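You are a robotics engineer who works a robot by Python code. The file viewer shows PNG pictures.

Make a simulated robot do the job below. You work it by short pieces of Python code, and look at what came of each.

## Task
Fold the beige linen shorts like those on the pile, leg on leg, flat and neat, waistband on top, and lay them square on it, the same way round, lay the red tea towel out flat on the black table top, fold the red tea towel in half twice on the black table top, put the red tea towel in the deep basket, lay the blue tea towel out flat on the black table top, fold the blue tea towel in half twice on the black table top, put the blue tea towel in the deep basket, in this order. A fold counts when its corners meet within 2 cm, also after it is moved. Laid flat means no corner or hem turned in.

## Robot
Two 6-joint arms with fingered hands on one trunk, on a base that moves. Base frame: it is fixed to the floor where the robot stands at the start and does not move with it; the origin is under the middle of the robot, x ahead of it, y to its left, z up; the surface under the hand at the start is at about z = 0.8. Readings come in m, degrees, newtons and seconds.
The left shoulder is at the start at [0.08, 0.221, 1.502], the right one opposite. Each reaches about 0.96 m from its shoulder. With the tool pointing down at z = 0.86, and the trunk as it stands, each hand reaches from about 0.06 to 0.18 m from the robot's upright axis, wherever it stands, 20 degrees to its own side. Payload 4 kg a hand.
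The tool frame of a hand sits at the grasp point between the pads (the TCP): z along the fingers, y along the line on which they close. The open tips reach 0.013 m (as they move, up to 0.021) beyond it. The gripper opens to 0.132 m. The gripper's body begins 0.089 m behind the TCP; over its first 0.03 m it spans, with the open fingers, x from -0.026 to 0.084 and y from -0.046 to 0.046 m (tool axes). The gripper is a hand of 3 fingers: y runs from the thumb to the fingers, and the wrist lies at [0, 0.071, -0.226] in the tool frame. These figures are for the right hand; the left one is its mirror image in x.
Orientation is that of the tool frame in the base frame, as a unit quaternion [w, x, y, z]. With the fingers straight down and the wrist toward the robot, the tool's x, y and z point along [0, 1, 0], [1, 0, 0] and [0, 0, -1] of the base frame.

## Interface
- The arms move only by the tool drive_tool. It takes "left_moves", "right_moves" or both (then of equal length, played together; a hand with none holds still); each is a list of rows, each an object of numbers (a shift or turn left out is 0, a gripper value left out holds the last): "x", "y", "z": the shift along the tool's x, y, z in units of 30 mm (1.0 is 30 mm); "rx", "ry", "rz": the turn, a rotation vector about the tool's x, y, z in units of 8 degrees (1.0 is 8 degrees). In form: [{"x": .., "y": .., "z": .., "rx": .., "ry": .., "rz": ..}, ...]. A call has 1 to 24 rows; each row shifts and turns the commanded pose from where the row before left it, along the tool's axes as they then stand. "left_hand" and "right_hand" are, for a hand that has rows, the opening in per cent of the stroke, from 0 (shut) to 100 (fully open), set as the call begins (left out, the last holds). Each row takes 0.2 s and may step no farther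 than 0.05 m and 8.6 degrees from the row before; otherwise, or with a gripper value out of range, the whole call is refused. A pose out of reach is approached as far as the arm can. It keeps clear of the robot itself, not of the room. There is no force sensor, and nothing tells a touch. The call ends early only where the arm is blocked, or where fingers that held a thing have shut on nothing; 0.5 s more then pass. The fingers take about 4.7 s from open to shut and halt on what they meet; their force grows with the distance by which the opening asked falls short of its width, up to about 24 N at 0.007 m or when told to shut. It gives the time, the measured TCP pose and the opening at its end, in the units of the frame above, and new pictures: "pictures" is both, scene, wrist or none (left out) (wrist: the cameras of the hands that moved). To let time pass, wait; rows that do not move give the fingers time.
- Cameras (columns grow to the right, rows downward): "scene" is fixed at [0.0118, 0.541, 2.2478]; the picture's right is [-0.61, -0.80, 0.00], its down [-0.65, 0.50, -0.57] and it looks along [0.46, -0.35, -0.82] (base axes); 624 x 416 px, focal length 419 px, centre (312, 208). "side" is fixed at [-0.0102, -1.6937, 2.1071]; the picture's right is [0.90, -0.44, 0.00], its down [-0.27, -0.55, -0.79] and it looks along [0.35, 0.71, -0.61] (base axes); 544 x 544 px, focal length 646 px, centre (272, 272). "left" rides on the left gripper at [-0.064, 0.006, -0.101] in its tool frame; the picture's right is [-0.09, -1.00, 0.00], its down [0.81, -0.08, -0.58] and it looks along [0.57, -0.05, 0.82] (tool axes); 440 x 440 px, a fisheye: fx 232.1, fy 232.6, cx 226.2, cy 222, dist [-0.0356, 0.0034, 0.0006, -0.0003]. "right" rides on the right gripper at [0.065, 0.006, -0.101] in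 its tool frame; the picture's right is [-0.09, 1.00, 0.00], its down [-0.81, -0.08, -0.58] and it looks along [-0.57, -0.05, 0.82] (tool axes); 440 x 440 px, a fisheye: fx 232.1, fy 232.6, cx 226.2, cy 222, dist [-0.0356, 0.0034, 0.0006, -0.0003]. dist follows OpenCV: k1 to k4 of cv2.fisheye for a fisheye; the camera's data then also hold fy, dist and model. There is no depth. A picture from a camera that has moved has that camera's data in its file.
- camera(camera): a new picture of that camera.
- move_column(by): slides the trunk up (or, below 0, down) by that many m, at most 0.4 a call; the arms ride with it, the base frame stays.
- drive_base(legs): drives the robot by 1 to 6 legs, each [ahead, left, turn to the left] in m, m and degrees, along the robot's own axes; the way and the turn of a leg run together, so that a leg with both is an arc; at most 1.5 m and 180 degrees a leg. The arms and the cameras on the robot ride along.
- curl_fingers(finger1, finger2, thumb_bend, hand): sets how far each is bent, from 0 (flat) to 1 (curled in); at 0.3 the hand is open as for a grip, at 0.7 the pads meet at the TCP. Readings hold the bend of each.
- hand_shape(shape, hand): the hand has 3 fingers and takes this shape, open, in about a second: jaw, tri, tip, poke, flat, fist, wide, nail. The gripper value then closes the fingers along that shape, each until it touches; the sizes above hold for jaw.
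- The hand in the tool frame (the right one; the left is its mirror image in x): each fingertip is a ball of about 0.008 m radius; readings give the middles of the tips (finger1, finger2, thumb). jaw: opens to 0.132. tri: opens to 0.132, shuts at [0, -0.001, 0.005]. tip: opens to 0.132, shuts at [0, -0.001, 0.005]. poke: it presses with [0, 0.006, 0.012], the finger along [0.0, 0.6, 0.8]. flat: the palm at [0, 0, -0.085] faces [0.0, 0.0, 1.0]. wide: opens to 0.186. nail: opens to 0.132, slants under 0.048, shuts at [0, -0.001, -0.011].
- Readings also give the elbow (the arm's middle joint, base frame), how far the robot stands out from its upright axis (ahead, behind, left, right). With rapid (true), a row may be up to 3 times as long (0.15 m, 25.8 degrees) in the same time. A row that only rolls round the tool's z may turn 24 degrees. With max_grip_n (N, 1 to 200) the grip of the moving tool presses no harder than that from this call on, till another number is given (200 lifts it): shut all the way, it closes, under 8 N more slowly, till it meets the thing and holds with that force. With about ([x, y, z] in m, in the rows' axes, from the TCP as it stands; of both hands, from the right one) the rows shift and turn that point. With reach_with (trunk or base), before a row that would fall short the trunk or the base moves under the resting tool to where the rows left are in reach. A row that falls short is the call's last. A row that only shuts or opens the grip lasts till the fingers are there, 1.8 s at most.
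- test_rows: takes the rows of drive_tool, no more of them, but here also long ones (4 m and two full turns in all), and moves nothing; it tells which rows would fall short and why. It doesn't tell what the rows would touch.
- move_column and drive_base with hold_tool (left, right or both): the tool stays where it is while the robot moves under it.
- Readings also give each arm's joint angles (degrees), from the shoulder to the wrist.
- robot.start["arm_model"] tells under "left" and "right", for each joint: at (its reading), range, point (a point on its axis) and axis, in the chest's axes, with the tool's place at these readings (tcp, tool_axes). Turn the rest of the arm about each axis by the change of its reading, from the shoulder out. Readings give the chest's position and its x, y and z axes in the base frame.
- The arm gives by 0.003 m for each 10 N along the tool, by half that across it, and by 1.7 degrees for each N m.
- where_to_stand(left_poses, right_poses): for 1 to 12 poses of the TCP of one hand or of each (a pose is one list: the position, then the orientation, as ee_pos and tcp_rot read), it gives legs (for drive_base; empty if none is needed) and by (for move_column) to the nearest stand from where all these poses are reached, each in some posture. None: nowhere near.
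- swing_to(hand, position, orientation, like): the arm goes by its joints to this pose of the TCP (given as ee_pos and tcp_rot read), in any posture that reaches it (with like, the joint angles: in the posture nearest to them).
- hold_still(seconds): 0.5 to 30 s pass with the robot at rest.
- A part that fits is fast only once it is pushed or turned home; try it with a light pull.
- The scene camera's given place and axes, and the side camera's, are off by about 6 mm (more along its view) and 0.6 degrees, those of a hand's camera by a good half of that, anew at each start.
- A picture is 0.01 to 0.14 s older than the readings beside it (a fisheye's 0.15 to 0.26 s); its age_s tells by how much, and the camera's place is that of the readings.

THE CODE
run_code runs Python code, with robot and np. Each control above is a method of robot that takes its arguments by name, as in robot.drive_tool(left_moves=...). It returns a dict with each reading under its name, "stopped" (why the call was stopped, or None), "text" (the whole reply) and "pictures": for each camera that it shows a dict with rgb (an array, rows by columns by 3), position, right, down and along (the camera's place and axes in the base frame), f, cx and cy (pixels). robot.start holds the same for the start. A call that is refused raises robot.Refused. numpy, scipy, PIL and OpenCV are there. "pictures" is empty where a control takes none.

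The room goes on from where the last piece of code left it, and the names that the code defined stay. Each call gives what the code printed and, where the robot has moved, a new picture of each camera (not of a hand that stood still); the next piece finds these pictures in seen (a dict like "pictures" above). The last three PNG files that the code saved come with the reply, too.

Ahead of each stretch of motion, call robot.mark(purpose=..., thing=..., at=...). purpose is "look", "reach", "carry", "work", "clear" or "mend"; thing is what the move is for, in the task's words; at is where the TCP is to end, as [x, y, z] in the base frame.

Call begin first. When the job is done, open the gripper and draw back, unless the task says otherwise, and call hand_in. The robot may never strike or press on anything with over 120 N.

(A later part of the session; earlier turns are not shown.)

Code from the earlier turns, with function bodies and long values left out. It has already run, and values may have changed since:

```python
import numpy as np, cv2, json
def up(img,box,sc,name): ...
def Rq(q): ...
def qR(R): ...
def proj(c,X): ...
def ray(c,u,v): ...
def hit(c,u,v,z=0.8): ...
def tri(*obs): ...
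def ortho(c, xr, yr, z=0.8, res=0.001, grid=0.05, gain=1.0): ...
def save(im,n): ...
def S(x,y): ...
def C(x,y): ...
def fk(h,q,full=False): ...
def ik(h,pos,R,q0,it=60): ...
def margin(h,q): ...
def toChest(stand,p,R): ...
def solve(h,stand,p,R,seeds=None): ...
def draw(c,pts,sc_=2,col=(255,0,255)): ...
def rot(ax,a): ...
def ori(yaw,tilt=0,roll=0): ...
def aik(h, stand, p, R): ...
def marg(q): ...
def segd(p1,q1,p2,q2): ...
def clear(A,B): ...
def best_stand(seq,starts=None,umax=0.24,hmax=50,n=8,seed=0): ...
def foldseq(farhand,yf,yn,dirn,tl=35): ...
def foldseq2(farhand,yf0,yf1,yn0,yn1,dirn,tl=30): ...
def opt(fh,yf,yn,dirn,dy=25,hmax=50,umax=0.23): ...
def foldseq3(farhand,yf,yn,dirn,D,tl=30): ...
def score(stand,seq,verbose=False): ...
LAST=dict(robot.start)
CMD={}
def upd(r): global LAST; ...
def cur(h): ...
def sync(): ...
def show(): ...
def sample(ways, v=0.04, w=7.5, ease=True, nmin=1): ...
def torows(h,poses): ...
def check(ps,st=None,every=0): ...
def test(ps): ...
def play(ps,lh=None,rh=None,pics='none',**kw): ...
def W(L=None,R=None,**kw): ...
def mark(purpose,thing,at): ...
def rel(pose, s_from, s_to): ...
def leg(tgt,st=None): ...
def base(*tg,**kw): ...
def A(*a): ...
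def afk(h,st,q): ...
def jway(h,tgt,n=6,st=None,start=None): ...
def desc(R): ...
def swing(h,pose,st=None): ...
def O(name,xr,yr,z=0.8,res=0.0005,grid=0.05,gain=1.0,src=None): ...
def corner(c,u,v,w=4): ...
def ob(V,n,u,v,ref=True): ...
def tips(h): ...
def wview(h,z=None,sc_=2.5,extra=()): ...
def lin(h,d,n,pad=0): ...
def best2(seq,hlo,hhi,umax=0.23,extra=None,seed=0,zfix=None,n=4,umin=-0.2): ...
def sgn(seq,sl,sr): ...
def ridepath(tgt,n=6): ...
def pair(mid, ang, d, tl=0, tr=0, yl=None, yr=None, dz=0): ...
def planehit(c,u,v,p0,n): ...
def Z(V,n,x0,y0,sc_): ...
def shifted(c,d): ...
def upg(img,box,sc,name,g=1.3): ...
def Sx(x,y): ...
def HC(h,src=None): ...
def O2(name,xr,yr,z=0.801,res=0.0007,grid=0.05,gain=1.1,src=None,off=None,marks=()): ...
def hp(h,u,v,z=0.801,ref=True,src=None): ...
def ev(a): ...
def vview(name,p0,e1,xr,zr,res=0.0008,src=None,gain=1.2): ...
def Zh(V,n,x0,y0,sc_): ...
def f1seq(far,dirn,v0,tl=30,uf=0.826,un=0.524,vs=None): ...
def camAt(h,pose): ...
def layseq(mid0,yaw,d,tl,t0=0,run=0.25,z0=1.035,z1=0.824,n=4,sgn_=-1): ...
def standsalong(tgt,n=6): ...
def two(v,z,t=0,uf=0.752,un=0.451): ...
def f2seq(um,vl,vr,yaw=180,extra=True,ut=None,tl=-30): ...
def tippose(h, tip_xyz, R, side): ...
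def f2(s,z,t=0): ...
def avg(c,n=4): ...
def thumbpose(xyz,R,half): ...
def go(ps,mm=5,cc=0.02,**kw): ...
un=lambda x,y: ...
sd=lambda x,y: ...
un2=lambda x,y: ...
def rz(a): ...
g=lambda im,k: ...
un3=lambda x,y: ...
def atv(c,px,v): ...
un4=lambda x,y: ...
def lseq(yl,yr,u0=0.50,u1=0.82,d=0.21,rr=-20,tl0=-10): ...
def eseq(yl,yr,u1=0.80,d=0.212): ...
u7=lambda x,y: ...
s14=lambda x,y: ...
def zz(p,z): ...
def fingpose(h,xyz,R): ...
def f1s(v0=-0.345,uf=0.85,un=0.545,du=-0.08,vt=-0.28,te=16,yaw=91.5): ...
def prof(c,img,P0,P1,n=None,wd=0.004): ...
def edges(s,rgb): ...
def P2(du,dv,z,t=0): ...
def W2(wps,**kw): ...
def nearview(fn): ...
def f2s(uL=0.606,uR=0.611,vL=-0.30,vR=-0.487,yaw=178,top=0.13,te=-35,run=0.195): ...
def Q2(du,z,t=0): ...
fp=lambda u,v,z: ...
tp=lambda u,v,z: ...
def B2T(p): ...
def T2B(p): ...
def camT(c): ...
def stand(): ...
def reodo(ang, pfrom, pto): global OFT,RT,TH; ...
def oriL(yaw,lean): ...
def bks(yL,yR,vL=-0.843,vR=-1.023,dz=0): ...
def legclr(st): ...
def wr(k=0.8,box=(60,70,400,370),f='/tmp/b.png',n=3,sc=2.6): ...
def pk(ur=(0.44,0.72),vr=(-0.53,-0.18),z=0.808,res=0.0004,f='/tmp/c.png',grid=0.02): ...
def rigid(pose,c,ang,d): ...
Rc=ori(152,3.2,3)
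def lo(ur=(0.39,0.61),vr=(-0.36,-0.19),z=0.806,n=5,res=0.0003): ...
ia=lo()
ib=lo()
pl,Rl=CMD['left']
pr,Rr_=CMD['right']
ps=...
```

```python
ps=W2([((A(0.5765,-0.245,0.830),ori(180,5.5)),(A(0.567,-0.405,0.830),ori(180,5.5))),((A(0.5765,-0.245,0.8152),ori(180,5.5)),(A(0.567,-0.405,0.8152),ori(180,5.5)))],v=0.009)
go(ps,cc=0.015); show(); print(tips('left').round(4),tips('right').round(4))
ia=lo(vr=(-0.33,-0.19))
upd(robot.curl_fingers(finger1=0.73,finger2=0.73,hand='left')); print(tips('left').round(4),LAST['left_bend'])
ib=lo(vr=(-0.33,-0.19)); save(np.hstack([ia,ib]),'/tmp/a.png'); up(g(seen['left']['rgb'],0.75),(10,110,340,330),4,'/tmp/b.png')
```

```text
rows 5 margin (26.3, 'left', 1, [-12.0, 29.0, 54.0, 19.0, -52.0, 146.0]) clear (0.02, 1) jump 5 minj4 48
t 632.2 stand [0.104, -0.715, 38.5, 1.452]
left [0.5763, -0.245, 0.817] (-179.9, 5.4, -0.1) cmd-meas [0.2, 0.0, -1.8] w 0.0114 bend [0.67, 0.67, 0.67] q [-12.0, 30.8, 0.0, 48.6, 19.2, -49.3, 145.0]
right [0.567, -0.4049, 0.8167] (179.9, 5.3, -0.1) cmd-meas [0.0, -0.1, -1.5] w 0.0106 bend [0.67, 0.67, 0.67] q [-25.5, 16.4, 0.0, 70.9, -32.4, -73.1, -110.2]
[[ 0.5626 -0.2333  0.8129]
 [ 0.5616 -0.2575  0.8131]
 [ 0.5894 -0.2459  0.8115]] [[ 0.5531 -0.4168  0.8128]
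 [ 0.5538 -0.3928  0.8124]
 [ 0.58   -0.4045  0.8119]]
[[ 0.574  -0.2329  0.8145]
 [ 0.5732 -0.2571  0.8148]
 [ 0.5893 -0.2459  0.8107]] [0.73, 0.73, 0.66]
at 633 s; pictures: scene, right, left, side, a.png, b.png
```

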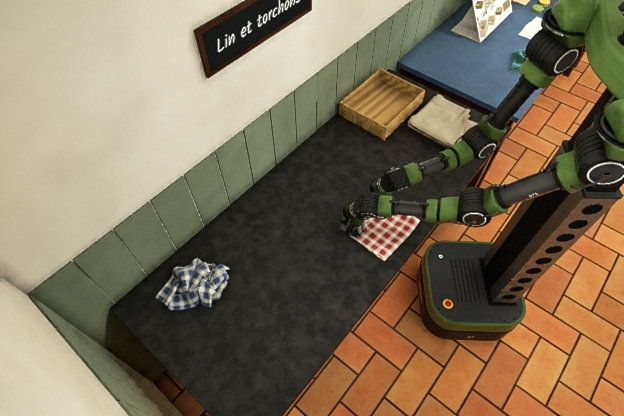

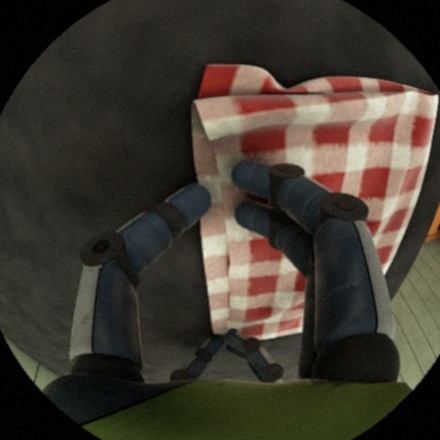

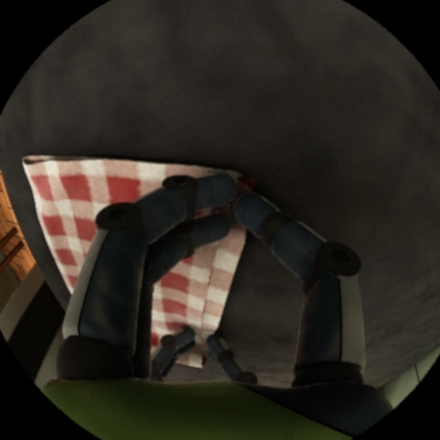

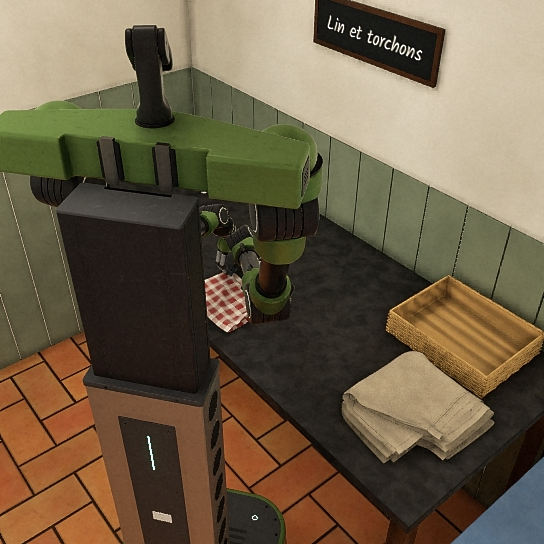

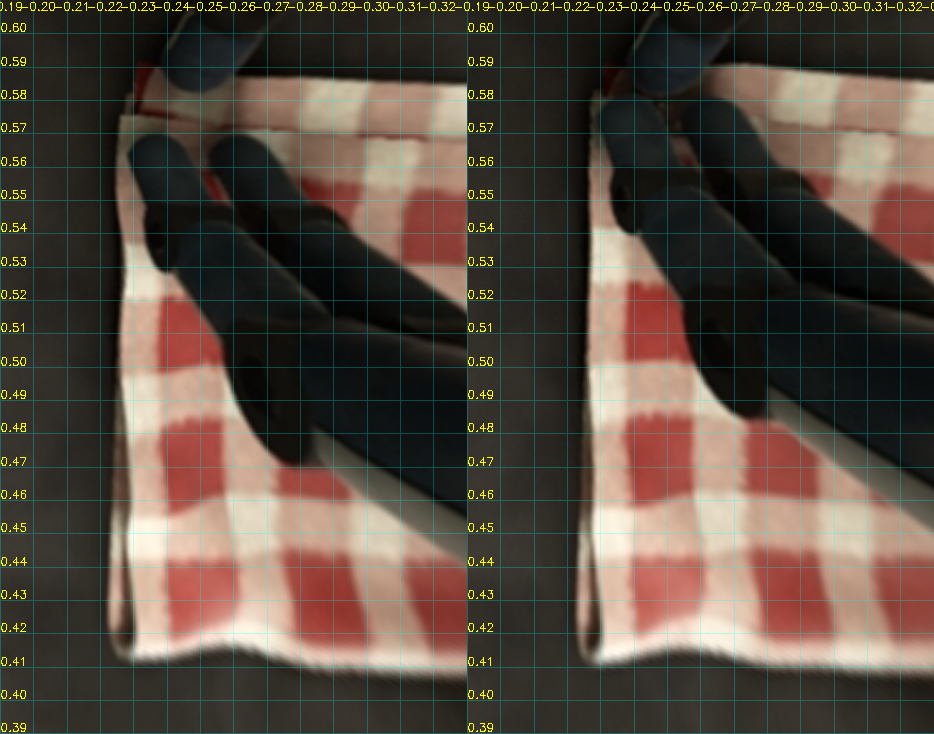

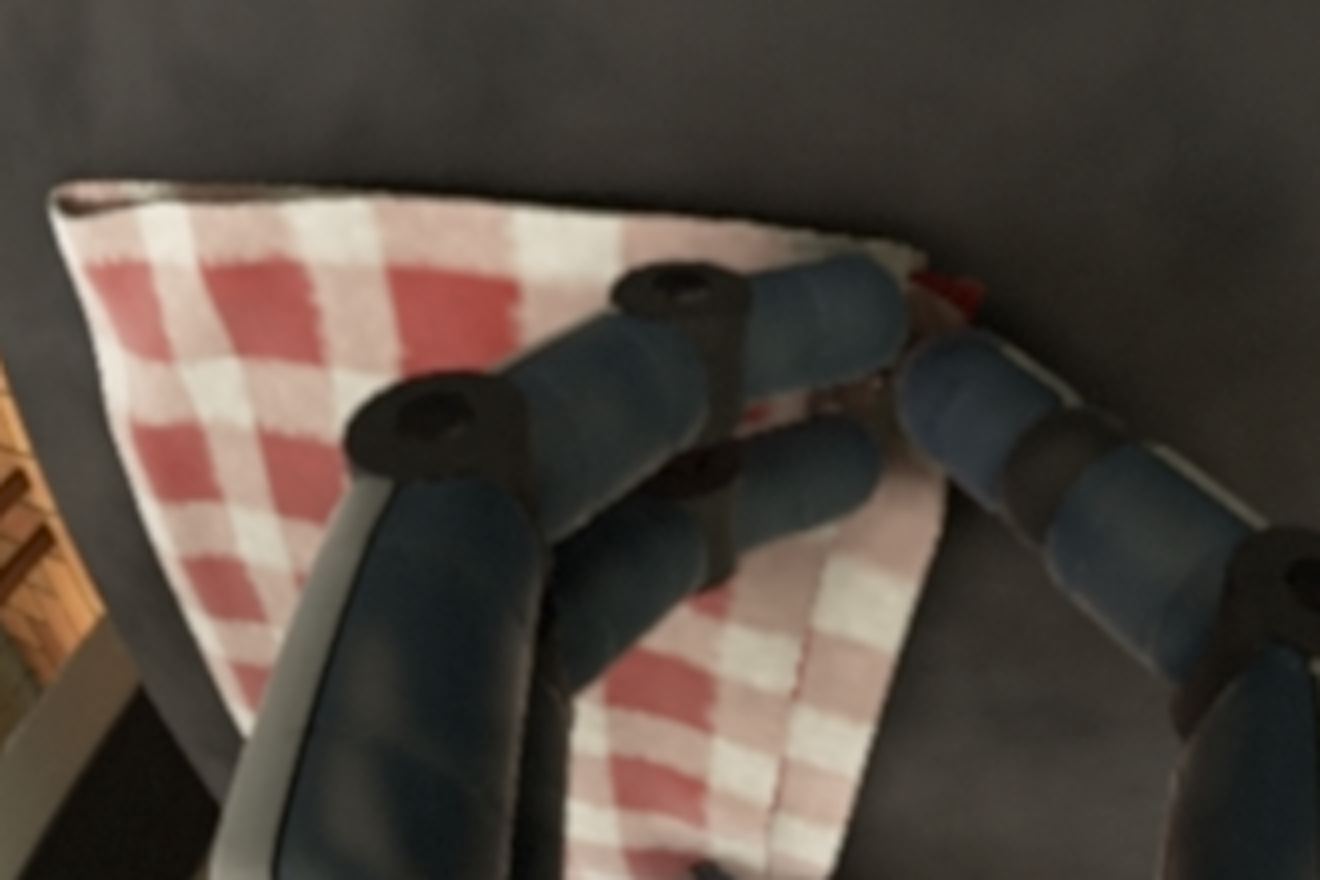

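```python
upd(robot.curl_fingers(finger1=0.725,finger2=0.725,hand='right')); print(tips('right').round(4),LAST['right_bend'])
upd(robot.hold_still(seconds=2))
pl,Rl=CMD['left']; pr,Rr_=CMD['right']
ps={'left':[(pl+A(0,0,dz),Rl) for dz in(0.003,0.008,0.016,0.024,0.03)],'right':[(pr+A(0,0,dz),Rr_) for dz in(0.003,0.008,0.016,0.024,0.03)]}
go(ps,cc=0.015)
ps=W2([((A(0.555,-0.25,0.86),ori(180,2)),(A(0.55,-0.415,0.86),ori(180,2)))],v=0.02)
go(ps,lh=33,rh=33,cc=0.015); show(); wr(box=(20,70,440,380),sc=2.2); pk(ur=(0.38,0.62),z=0.806,grid=0.02)
```

```text
[[ 0.5605 -0.417   0.8126]
 [ 0.562  -0.3928  0.8141]
 [ 0.5815 -0.4051  0.8108]] [0.71, 0.72, 0.67]
rows 5 margin (24.7, 'left', 4, [-12.0, 29.0, 56.0, 18.0, -55.0, 147.0]) clear (0.02, 3) jump 2 minj4 48
rows 2 margin (24.8, 'left', 0, [-12.0, 25.0, 63.0, 19.0, -56.0, 147.0]) clear (0.022, 0) jump 6 minj4 63
t 638.4 stand [0.104, -0.715, 38.5, 1.452]
left [0.5547, -0.2498, 0.8603] (-180.0, 2.3, -0.2) cmd-meas [0.3, -0.2, -0.3] w 0.0434 bend [0.57, 0.57, 0.57] q [-10.8, 22.4, 0.0, 69.0, 19.2, -58.2, 147.2]
right [0.5502, -0.4151, 0.8606] (179.8, 2.2, -0.1) cmd-meas [-0.2, 0.1, -0.6] w 0.0426 bend [0.57, 0.57, 0.57] q [-28.3, 12.2, 0.0, 83.5, -34.9, -80.5, -112.0]
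at 638 s; pictures: scene, right, left, side, b.png, c.png
```

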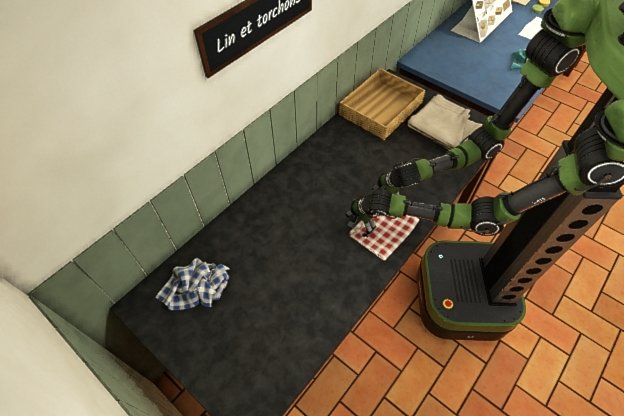

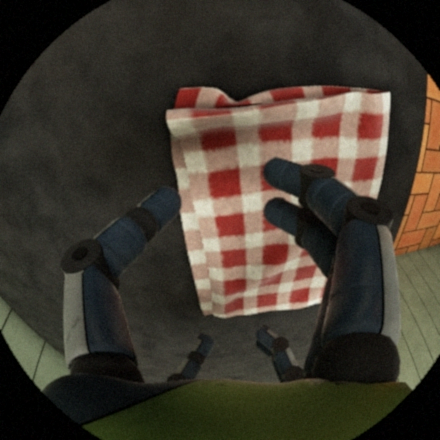

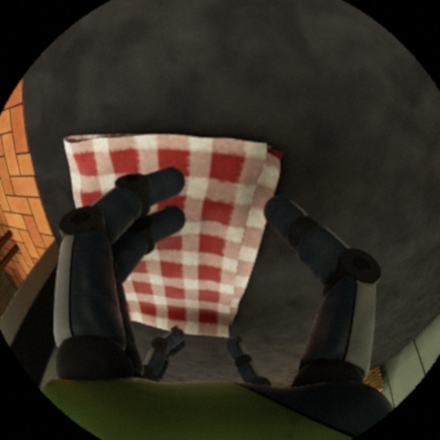

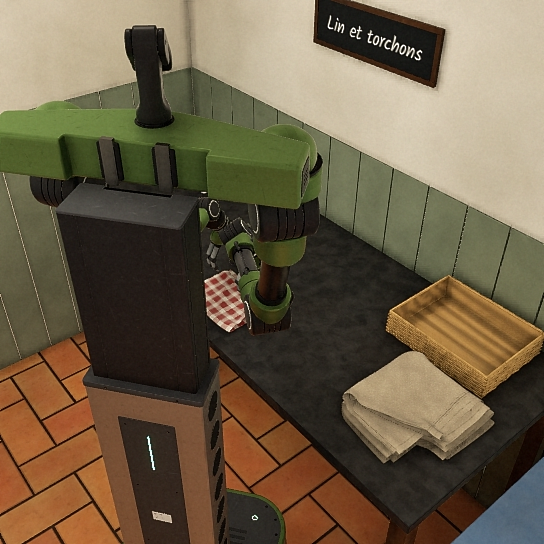

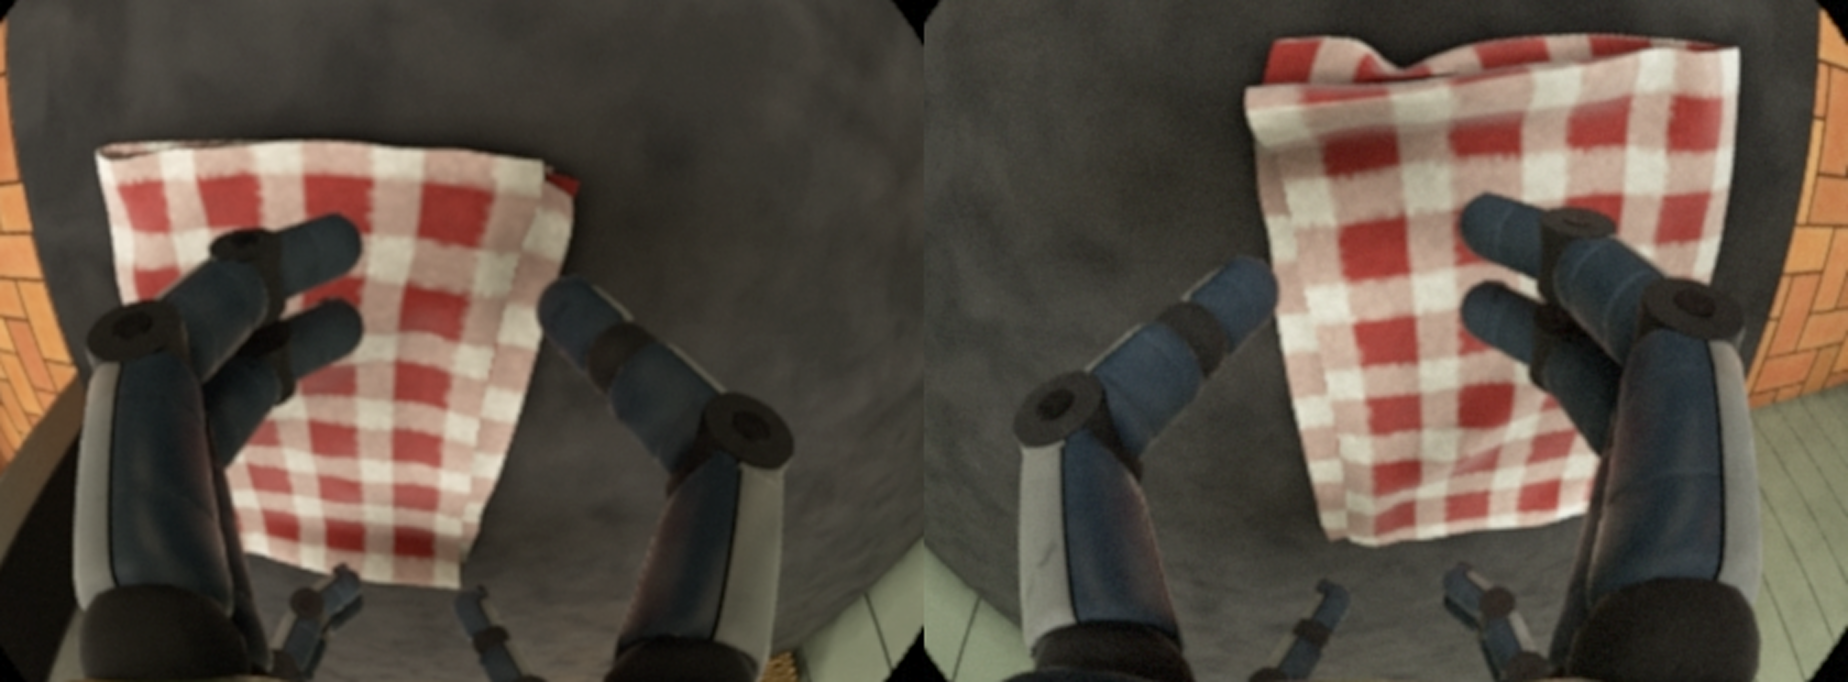

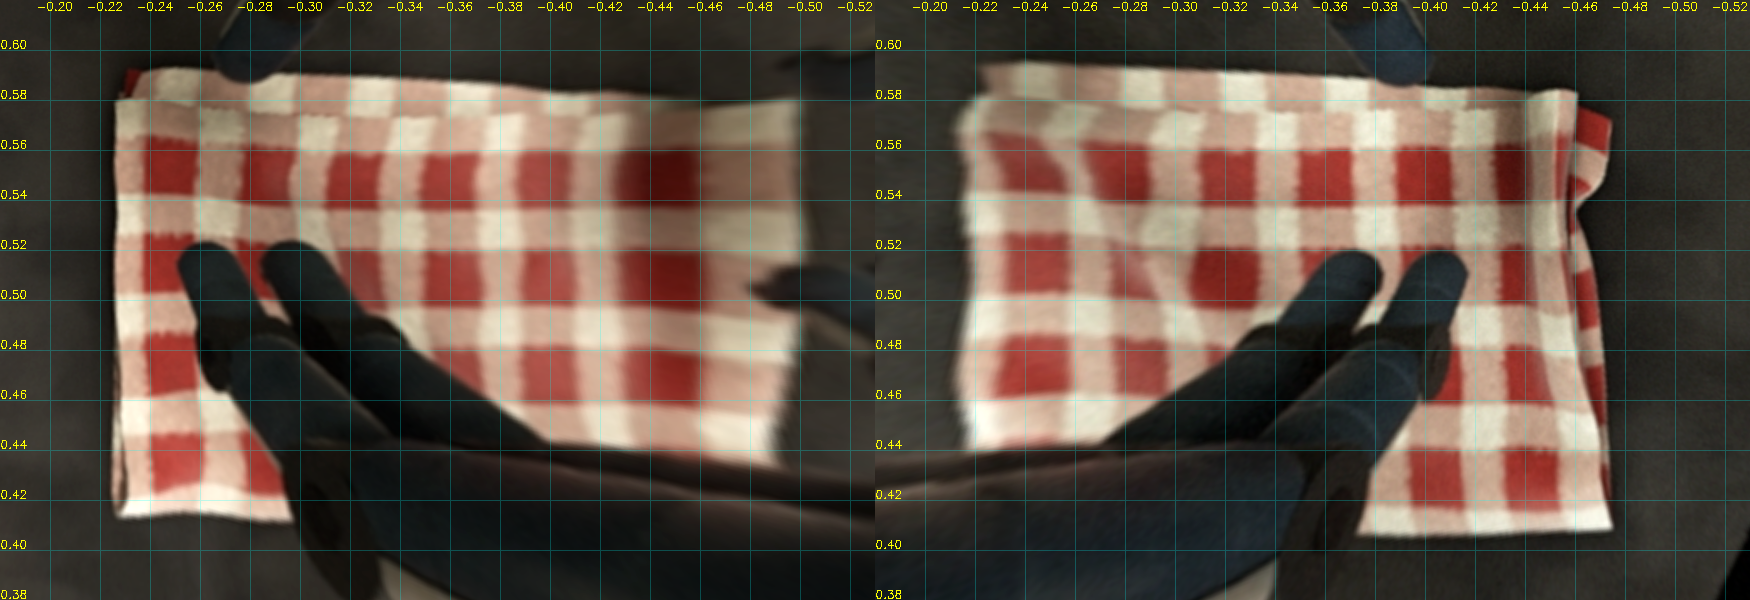

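```python
mark('carry','red tea towel: slide its folded edge over the table edge',(0.40,-0.42,0.814))
a0=(A(0.507,-0.252,0.8142),ori(180)); b0=(A(0.503,-0.418,0.8142),ori(180))
ps=W2([((A(0.515,-0.252,0.84),ori(180)),(A(0.511,-0.418,0.84),ori(180))),(a0,b0)],v=0.014)
go(ps,cc=0.015)
wp=[(rigid(a0,(0.5,-0.335),1.2*k,(-0.105*k,0,0)),rigid(b0,(0.5,-0.335),1.2*k,(-0.105*k,0,0))) for k in(0.5,1)]
ps=W2(wp,v=0.012); go(ps,cc=0.015); show(); wr(box=(20,50,440,380),sc=2.2); pk(ur=(0.26,0.52),z=0.803)
avg('side',3); avg('scene',3)
```

```text
rows 7 margin (25.5, 'left', 0, [-11.0, 21.0, 70.0, 20.0, -58.0, 147.0]) clear (0.022, 6) jump 2 minj4 70
rows 11 margin (28.8, 'right', 10, [-48.0, 5.0, 83.0, -40.0, -86.0, -93.0]) clear (0.01, 10) jump 2 minj4 73
Traceback (most recent call last):
  File "code313", line 6, in <module>
    ps=W2(wp,v=0.012); go(ps,cc=0.015); show(); wr(box=(20,50,440,380),sc=2.2); pk(ur=(0.26,0.52),z=0.803)
                       ~~^^^^^^^^^^^^^
  File "code188", line 4, in go
    if m[0]<mm or m[1]<cc: raise RuntimeError('path not OK %s'%(m,))
                           ^^^^^^^^^^^^^^^^^^^^^^^^^^^^^^^^^^^^^^^^^
RuntimeError: path not OK (28.8, 0.01, np.float64(2.2135908704992318))
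at 640 s; pictures: scene, right, left, side
```

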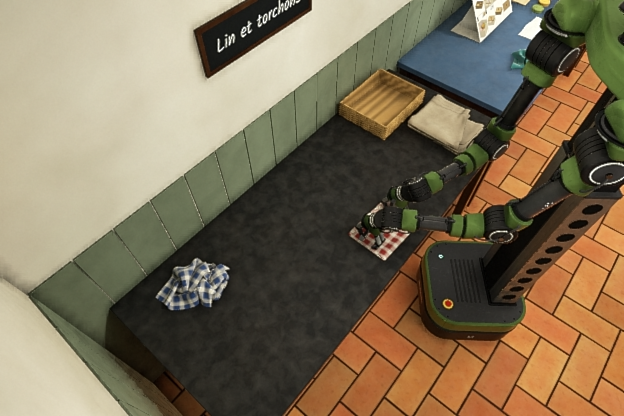

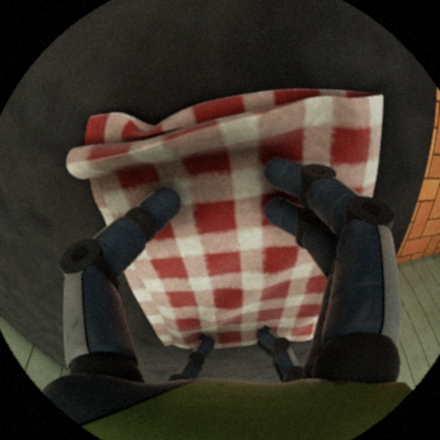

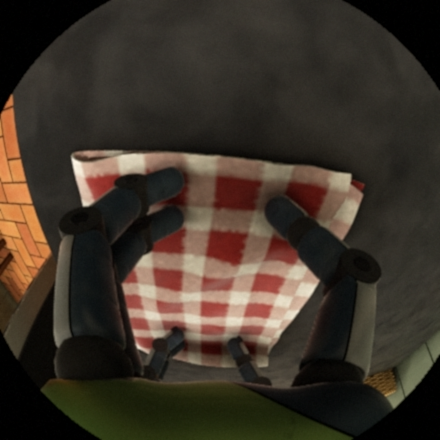

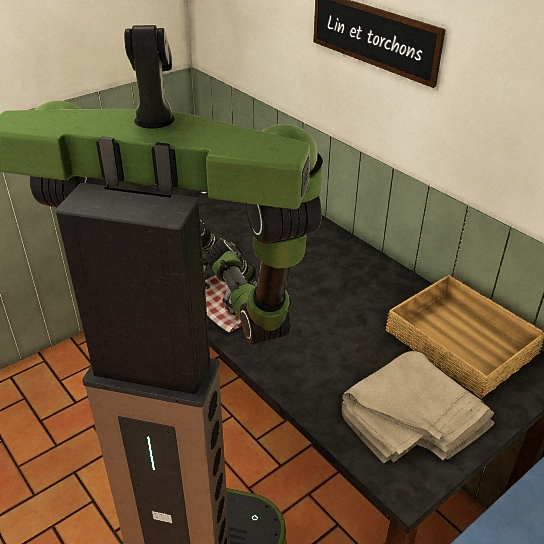

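```python
for dv in(-0.08,-0.05,0.05):
    wp=[(rigid(a0,(0.5,-0.335),1.2*k,(-0.105*k,dv*k,0)),rigid(b0,(0.5,-0.335),1.2*k,(-0.105*k,dv*k,0))) for k in(0.5,1)]
    ps=W2(wp,v=0.012); print(dv,end=' '); check(ps)
```

```text
-0.08 rows 13 margin (25.0, 'left', 12, [-11.0, -7.0, 97.0, 20.0, -55.0, 147.0]) clear (0.022, 0) jump 3 minj4 73
-0.05 rows 12 margin (28.2, 'right', 11, [-48.0, -2.0, 92.0, -40.0, -87.0, -94.0]) clear (0.021, 11) jump 3 minj4 73
0.05 rows 12 margin (30.5, 'right', 11, [-49.0, 14.0, 73.0, -40.0, -84.0, -91.0]) clear (0.0, 11) jump 1 minj4 73
at 640 s; pictures: none, as the robot has not moved
```

```python
dv=-0.07
wp=[(rigid(a0,(0.5,-0.335),1.2*k,(-0.105*k,dv*k,0)),rigid(b0,(0.5,-0.335),1.2*k,(-0.105*k,dv*k,0))) for k in(0.5,1)]
mark('carry','red tea towel: slide its folded edge over the table edge',wp[-1][1][0])
ps=W2(wp,v=0.013); go(ps,cc=0.015); show(); wr(box=(20,50,440,380),sc=2.2); pk(ur=(0.26,0.52),vr=(-0.60,-0.25),z=0.803)
```

```text
rows 12 margin (26.7, 'left', 11, [-9.0, -6.0, 96.0, 21.0, -56.0, 145.0]) clear (0.022, 0) jump 3 minj4 73
t 643.2 stand [0.104, -0.715, 38.5, 1.452]
left [0.4012, -0.3214, 0.8177] (-179.0, -0.0, -0.5) cmd-meas [-1.0, -0.5, -3.5] w 0.0434 bend [0.57, 0.57, 0.57] q [-9.1, -5.6, 0.0, 96.6, 21.0, -56.1, 145.3]
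right [0.4002, -0.4871, 0.817] (-178.7, -0.2, -0.1) cmd-meas [-0.5, -0.8, -2.8] w 0.0429 bend [0.57, 0.57, 0.57] q [-47.6, -4.6, 0.0, 95.5, -40.0, -86.9, -94.5]
at 644 s; pictures: scene, right, left, side, b.png, c.png
```

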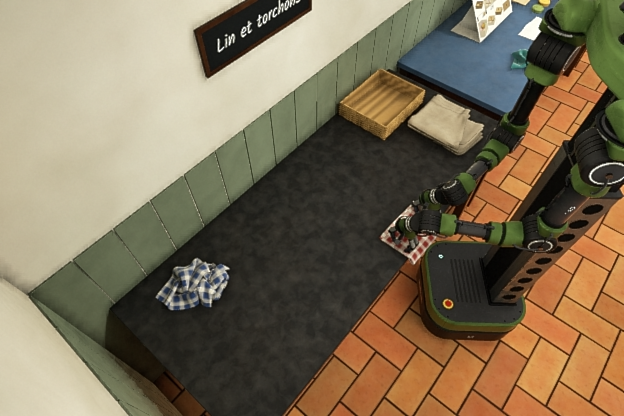

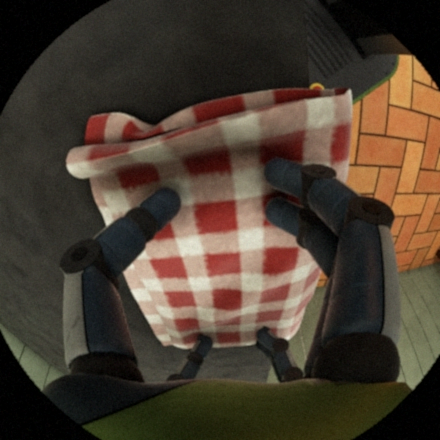

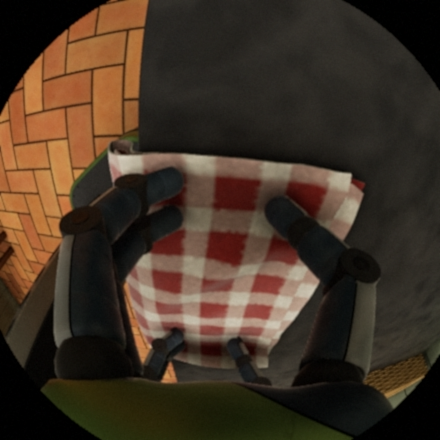

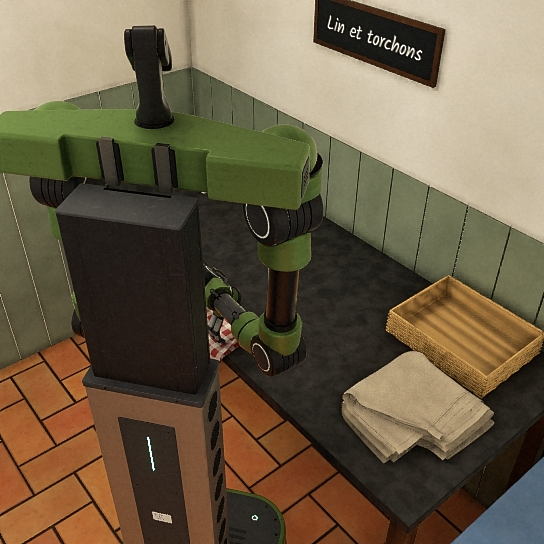

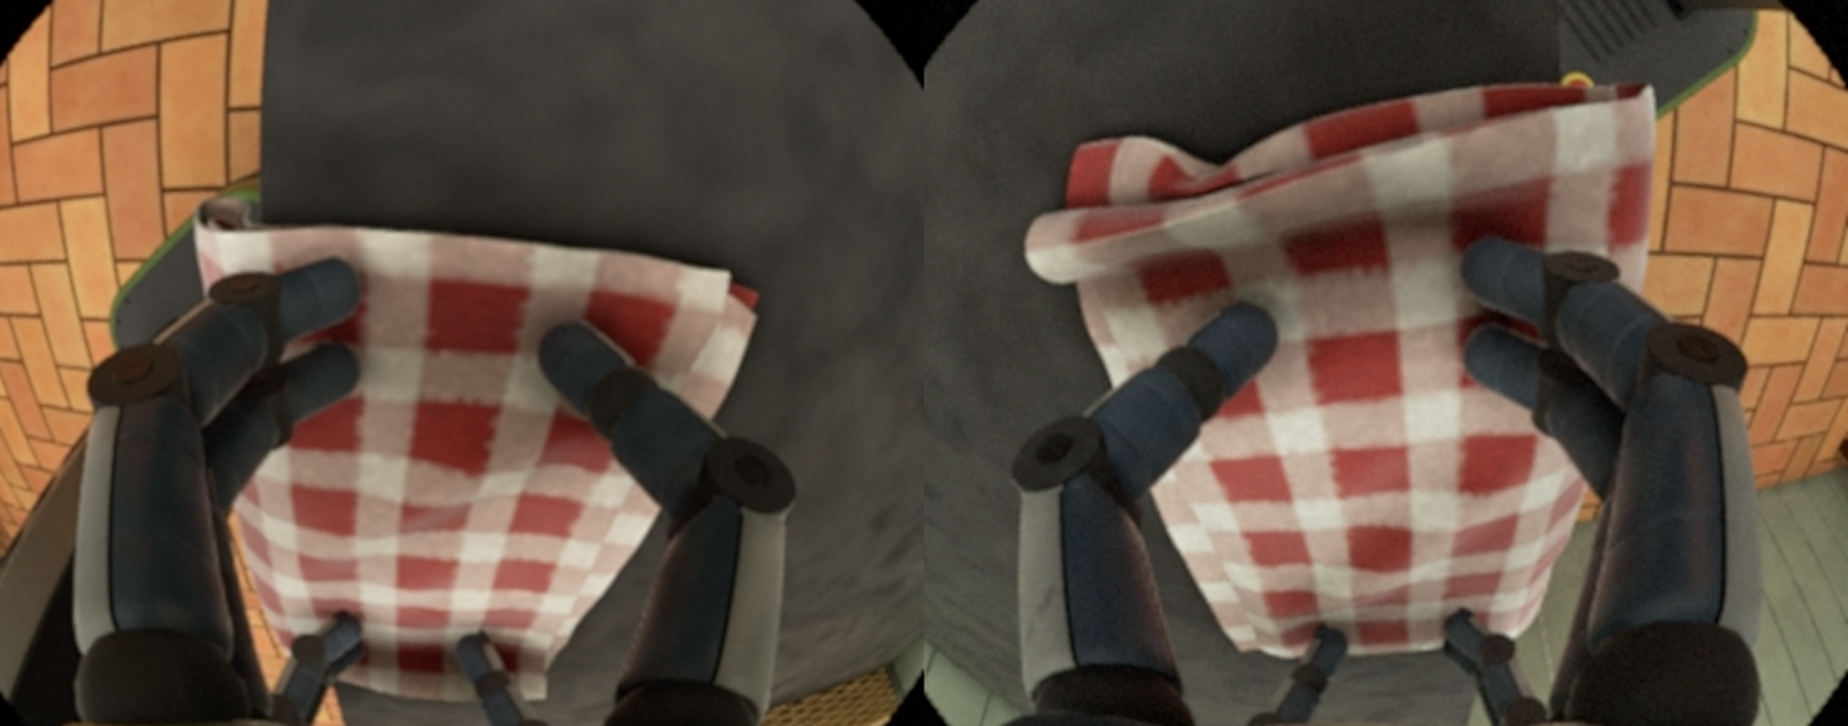

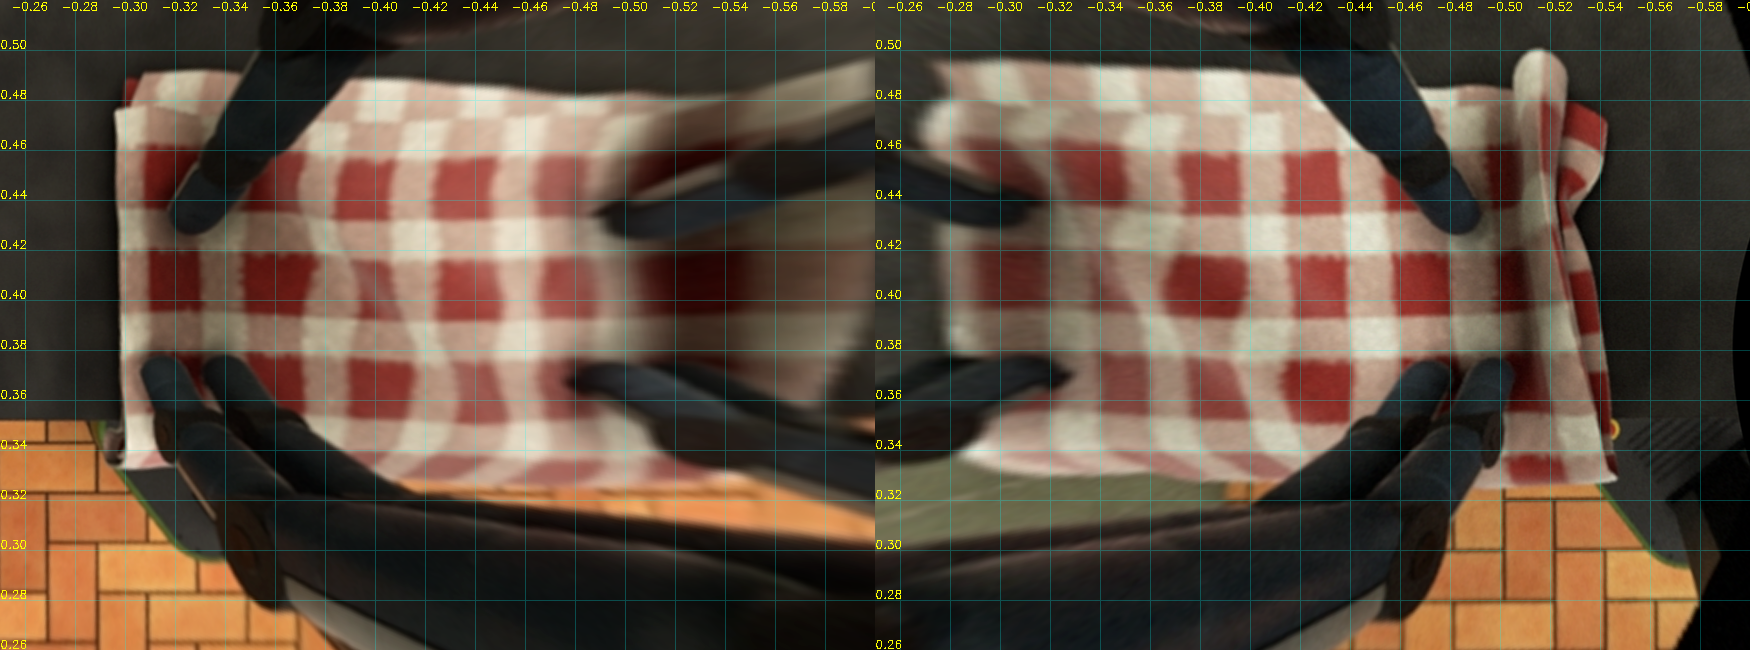

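```python
RO=8
def NP(u,vc,z,t,hs=0.097): return ((A(u,vc+hs,z),ori(0,t,-RO)),(A(u,vc-hs,z),ori(0,t,RO)))
bite=[NP(0.27,-0.42,0.785,75),NP(0.328,-0.42,0.803,75),NP(0.37,-0.42,0.88,62),NP(0.45,-0.42,1.0,45),NP(0.45,-0.42,1.10,40)]
for u in(-0.15,-0.2,-0.25,-0.3,-0.35):
    print(u,round(score((u,-0.42,0,1.452),bite,u in(-0.2,-0.3)),1))
lay=[NP(0.93,-0.9325,1.10,40),NP(0.985,-0.9325,0.985,38),NP(0.935,-0.9325,0.91,30),NP(0.865,-0.9325,0.835,16),NP(0.865,-0.9325,0.94,16)]
ex=lambda st: max(0,0.05-legclr(st))*500
b=best2(lay,-30,30,umax=0.235,extra=ex,n=3,zfix=1.452); print(b); score(b[0],lay,True)
b2=best2(lay,-30,30,umax=0.235,extra=ex,n=3); print(b2)
```

```text
-0.15 -15.9
{'left': [-26.0, -19.0, 85.0, -17.0, -32.0, 31.0], 'right': [-26.0, -19.0, 85.0, -17.0, -32.0, 31.0]} clr 0.124
{'left': [-20.0, -13.0, 84.0, -10.0, -36.0, 20.0], 'right': [-20.0, -13.0, 84.0, -10.0, -36.0, 20.0]} clr 0.124
{'left': [-16.0, -7.0, 99.0, 0.0, -68.0, 10.0], 'right': [-16.0, -7.0, 99.0, 0.0, -68.0, 10.0]} clr 0.124
{'left': [-11.0, 16.0, 98.0, 5.0, -108.0, 8.0], 'right': [-11.0, 16.0, 98.0, 5.0, -108.0, 8.0]} clr 0.124
{'left': [-11.0, 25.0, 103.0, 8.0, -127.0, 10.0], 'right': [-11.0, 25.0, 103.0, 8.0, -127.0, 10.0]} clr 0.124
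-0.2 -12.1
-0.25 -7.6
{'left': [-18.0, -6.0, 73.0, -8.0, -32.0, 16.0], 'right': [-18.0, -6.0, 73.0, -8.0, -32.0, 16.0]} clr 0.124
{'left': [-15.0, 1.0, 69.0, -4.0, -35.0, 11.0], 'right': [-15.0, 1.0, 69.0, -4.0, -35.0, 11.0]} clr 0.124
{'left': [-12.0, 8.0, 82.0, 2.0, -67.0, 6.0], 'right': [-12.0, 8.0, 82.0, 2.0, -67.0, 6.0]} clr 0.124
{'left': [-9.0, 31.0, 74.0, 5.0, -99.0, 5.0], 'right': [-9.0, 31.0, 74.0, 5.0, -99.0, 5.0]} clr 0.124
{'left': [-9.0, 39.0, 79.0, 7.0, -117.0, 7.0], 'right': [-9.0, 39.0, 79.0, 7.0, -117.0, 7.0]} clr 0.124
-0.3 -2.0
-0.35 5.1
((0.197, -0.863, -2.7, 1.452), -4.3)
{'left': [-13.0, 37.0, 83.0, 7.0, -118.0, 14.0], 'right': [-5.0, 37.0, 83.0, 7.0, -119.0, 1.0]} clr 0.124
{'left': [-12.0, 44.0, 51.0, 6.0, -95.0, 10.0], 'right': [-5.0, 44.0, 50.0, 6.0, -96.0, -2.0]} clr 0.124
{'left': [-12.0, 41.0, 46.0, 9.0, -95.0, 10.0], 'right': [-5.0, 41.0, 45.0, 7.0, -96.0, -2.0]} clr 0.124
{'left': [-12.0, 44.0, 28.0, 12.0, -94.0, 10.0], 'right': [-5.0, 44.0, 28.0, 7.0, -95.0, -2.0]} clr 0.124
{'left': [-12.0, 37.0, 58.0, 13.0, -116.0, 15.0], 'right': [-5.0, 37.0, 58.0, 8.0, -119.0, 1.0]} clr 0.124
((0.235, -0.837, -3.8, 1.498), -2.2)
at 644 s; pictures: none, as the robot has not moved
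```

```python
mark('reach','red tea towel: grip its overhanging folded edge',(0.27,-0.517,0.79))
pl,Rl=CMD['left']; pr,Rr_=CMD['right']
ps=W2([((zz(pl,0.835),Rl),(zz(pr,0.835),Rr_)),((A(0.41,-0.29,0.89),ori(168)),(A(0.44,-0.505,0.89),ori(168)))],v=0.025)
go(ps,cc=0.015); 
SB=(-0.29,-0.42,0.0)
ridepath(SB)
```

```text
rows 6 margin (14.4, 'right', 5, [-41.0, -5.0, 107.0, -40.0, -101.0, -97.0]) clear (0.025, 0) jump 5 minj4 97
[0.1, -0.71, 38.5, 1.45] [[0.41, -0.29, 0.89], [0.44, -0.505, 0.89]]
[0.03, -0.69, 32.08, 1.45] [[0.377, -0.297, 0.89], [0.383, -0.514, 0.89]]
[-0.05, -0.65, 25.67, 1.45] [[0.344, -0.301, 0.89], [0.326, -0.517, 0.89]]
[-0.12, -0.6, 19.25, 1.45] [[0.311, -0.301, 0.89], [0.268, -0.514, 0.89]]
[-0.18, -0.55, 12.83, 1.45] [[0.278, -0.297, 0.89], [0.212, -0.504, 0.89]]
[-0.24, -0.49, 6.42, 1.45] [[0.245, -0.289, 0.89], [0.156, -0.487, 0.89]]
[-0.29, -0.42, 0.0, 1.45] [[0.214, -0.278, 0.89], [0.103, -0.465, 0.89]]
at 645 s; pictures: scene, right, left, side
```

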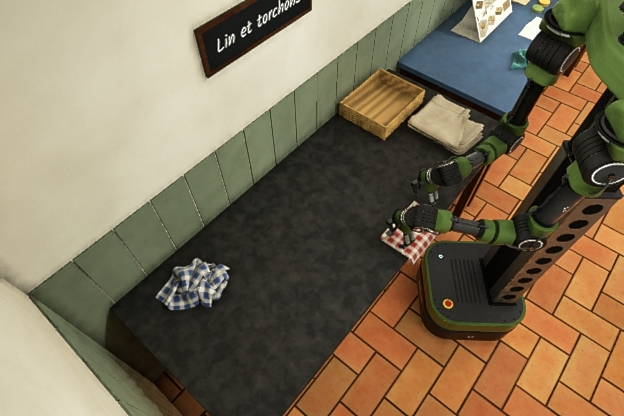

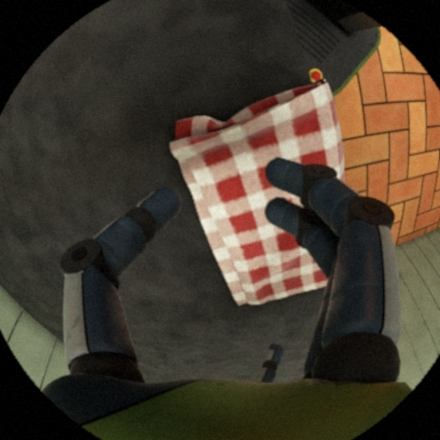

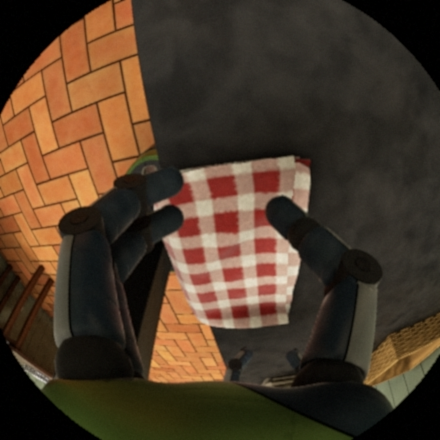

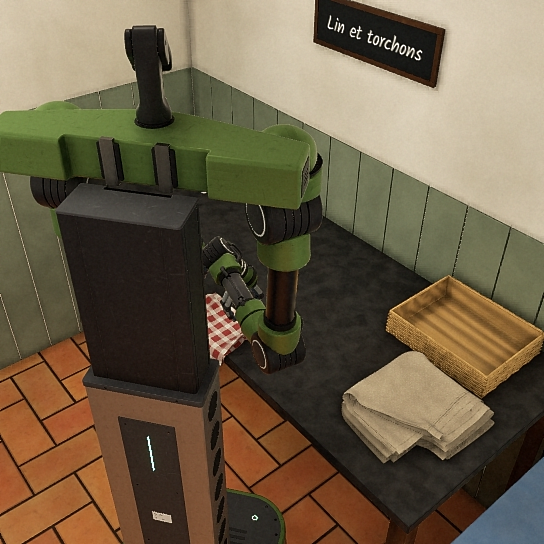

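```python
avg('scene',2);avg('side',2);avg('left',3);avg('right',3)
ims=[g(O2(c,(-1.4,0.5),(-1.6,0.6),z=0.0,res=0.004,grid=0.2),0.7) for c in('scene','side','left')]
save(np.hstack(ims),'/tmp/a.png')
```

```text
at 645 s; pictures: a.png
```

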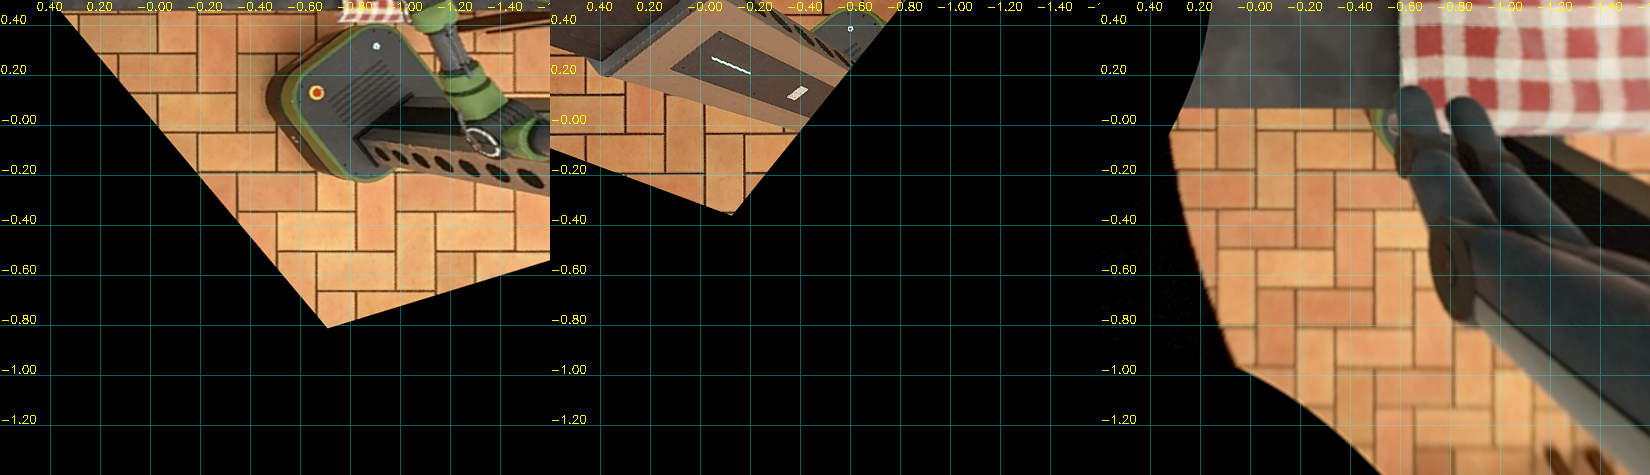

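```python
base(SB); show()
st=stand()
def turnpath():
    return W2([((A(0.21,-0.275,0.90),ori(90,10,0)),(A(0.17,-0.53,0.90),ori(90,10,0))),
               ((A(0.21,-0.285,0.885),ori(45,25,-4)),(A(0.20,-0.555,0.885),ori(45,25,4))),
               ((A(0.23,-0.31,0.845),ori(8,55,-RO)),(A(0.23,-0.535,0.845),ori(8,55,RO))),
               NP(0.25,-0.42,0.805,75)],v=0.04,w=7.5)
ps=turnpath(); check(ps,every=3)
```

```text
legs [[-0.2802, 0.4159, -38.5]] -> [-0.298, -0.421, 0.1, 1.452]
t 648.7 stand [-0.298, -0.421, 0.1, 1.452]
left [0.2051, -0.2726, 0.8908] (130.1, 0.0, -0.3) cmd-meas [0.0, 0.0, 0.0] w 0.0445 bend [0.57, 0.57, 0.56] q [-3.5, -0.4, 0.0, 103.4, 28.9, -75.0, 132.5]
right [0.0971, -0.4609, 0.8905] (130.3, 0.2, -0.2) cmd-meas [0.0, 0.0, 0.0] w 0.043 bend [0.56, 0.57, 0.57] q [-40.7, -4.1, 0.0, 107.3, -40.6, -100.4, -97.7]
0 {'left': [-3.0, -0.0, 103.0, 29.0, -77.0, 129.0], 'right': [-39.0, -4.0, 107.0, -40.0, -101.0, -96.0]} 0.082
3 {'left': [-4.0, 5.0, 99.0, 31.0, -91.0, 113.0], 'right': [-26.0, 1.0, 103.0, -35.0, -108.0, -88.0]} 0.106
6 {'left': [-7.0, 7.0, 97.0, 28.0, -101.0, 97.0], 'right': [-18.0, 5.0, 100.0, -27.0, -114.0, -75.0]} 0.123
9 {'left': [-11.0, 6.0, 98.0, 22.0, -105.0, 78.0], 'right': [-11.0, 5.0, 99.0, -17.0, -116.0, -58.0]} 0.154
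12 {'left': [-14.0, 2.0, 100.0, 13.0, -106.0, 58.0], 'right': [-7.0, 3.0, 99.0, -6.0, -114.0, -40.0]} 0.174
15 {'left': [-18.0, -5.0, 102.0, 5.0, -92.0, 40.0], 'right': [-7.0, -4.0, 102.0, 2.0, -97.0, -23.0]} 0.173
18 {'left': [-18.0, -10.0, 99.0, -1.0, -74.0, 22.0], 'right': [-10.0, -10.0, 99.0, 6.0, -75.0, -6.0]} 0.156
21 {'left': [-19.0, -11.0, 84.0, -7.0, -41.0, 17.0], 'right': [-18.0, -11.0, 84.0, -5.0, -40.0, 13.0]} 0.127
22 {'left': [-19.0, -11.0, 81.0, -8.0, -36.0, 17.0], 'right': [-19.0, -11.0, 81.0, -8.0, -36.0, 17.0]} 0.124
rows 23 margin (-1.2, 'right', 10, [-10.0, 4.0, 99.0, -13.0, -116.0, -52.0]) clear (0.082, 0) jump 13 minj4 81
at 649 s; pictures: scene, right, left, side
```

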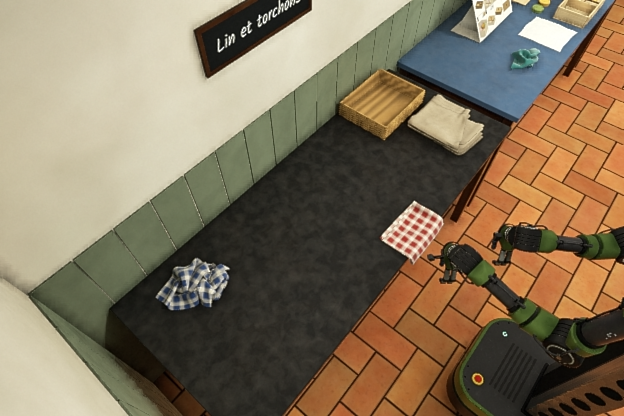

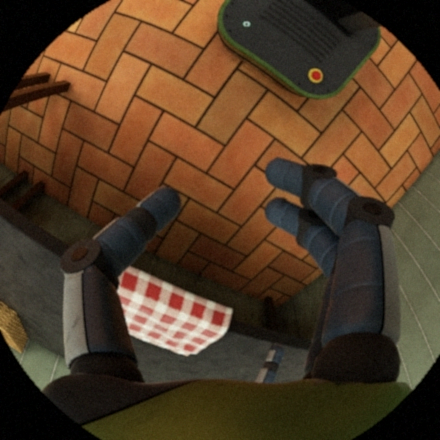

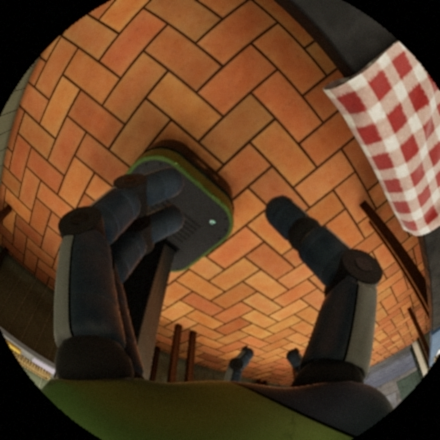

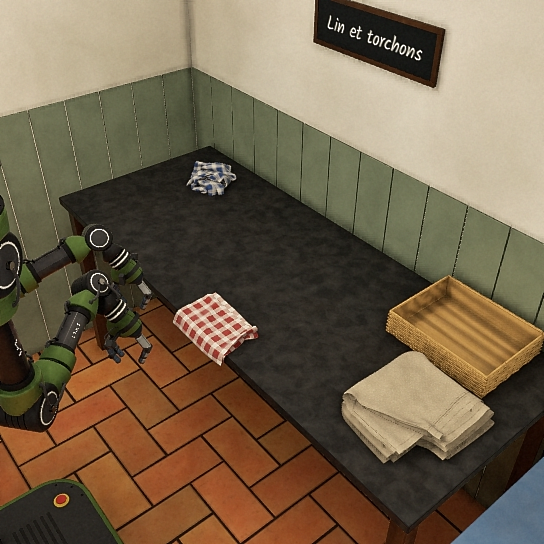

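```python
def turnpath():
    return W2([((A(0.205,-0.275,0.88),oriL(95,18)),(A(0.16,-0.515,0.88),oriL(95,18))),
               ((A(0.21,-0.285,0.86),oriL(50,38)),(A(0.19,-0.55,0.86),oriL(50,38))),
               ((A(0.225,-0.31,0.825),oriL(14,60)@rot('y',-5)),(A(0.225,-0.535,0.825),oriL(14,60)@rot('y',5))),
               NP(0.245,-0.42,0.80,75)],v=0.04,w=7.5)
ps=turnpath(); go(ps,lh=42,rh=42); show(); wr(box=(0,20,440,400),sc=2.1); avg('side',3); avg('scene',3)
up(seen['side']['rgb'],(120,270,290,400),6,'/tmp/a.png')
```

```text
rows 22 margin (12.7, 'right', 5, [-33.0, -4.0, 103.0, -45.0, -102.0, -63.0]) clear (0.08, 0) jump 11 minj4 81
t 653.7 stand [-0.298, -0.421, 0.1, 1.452]
left [0.2454, -0.3237, 0.7998] (-7.9, 75.3, -0.6) cmd-meas [-0.4, 0.7, 0.2] w 0.0555 bend [0.53, 0.53, 0.53] q [-19.5, -10.1, 0.0, 80.4, -8.0, -35.5, 16.9]
right [0.2451, -0.5178, 0.7996] (7.6, 75.1, 0.6) cmd-meas [-0.1, 0.8, 0.4] w 0.0547 bend [0.53, 0.53, 0.53] q [-18.9, -10.6, 0.0, 81.0, -8.5, -35.8, 17.7]
at 654 s; pictures: scene, right, left, side, b.png, a.png
```

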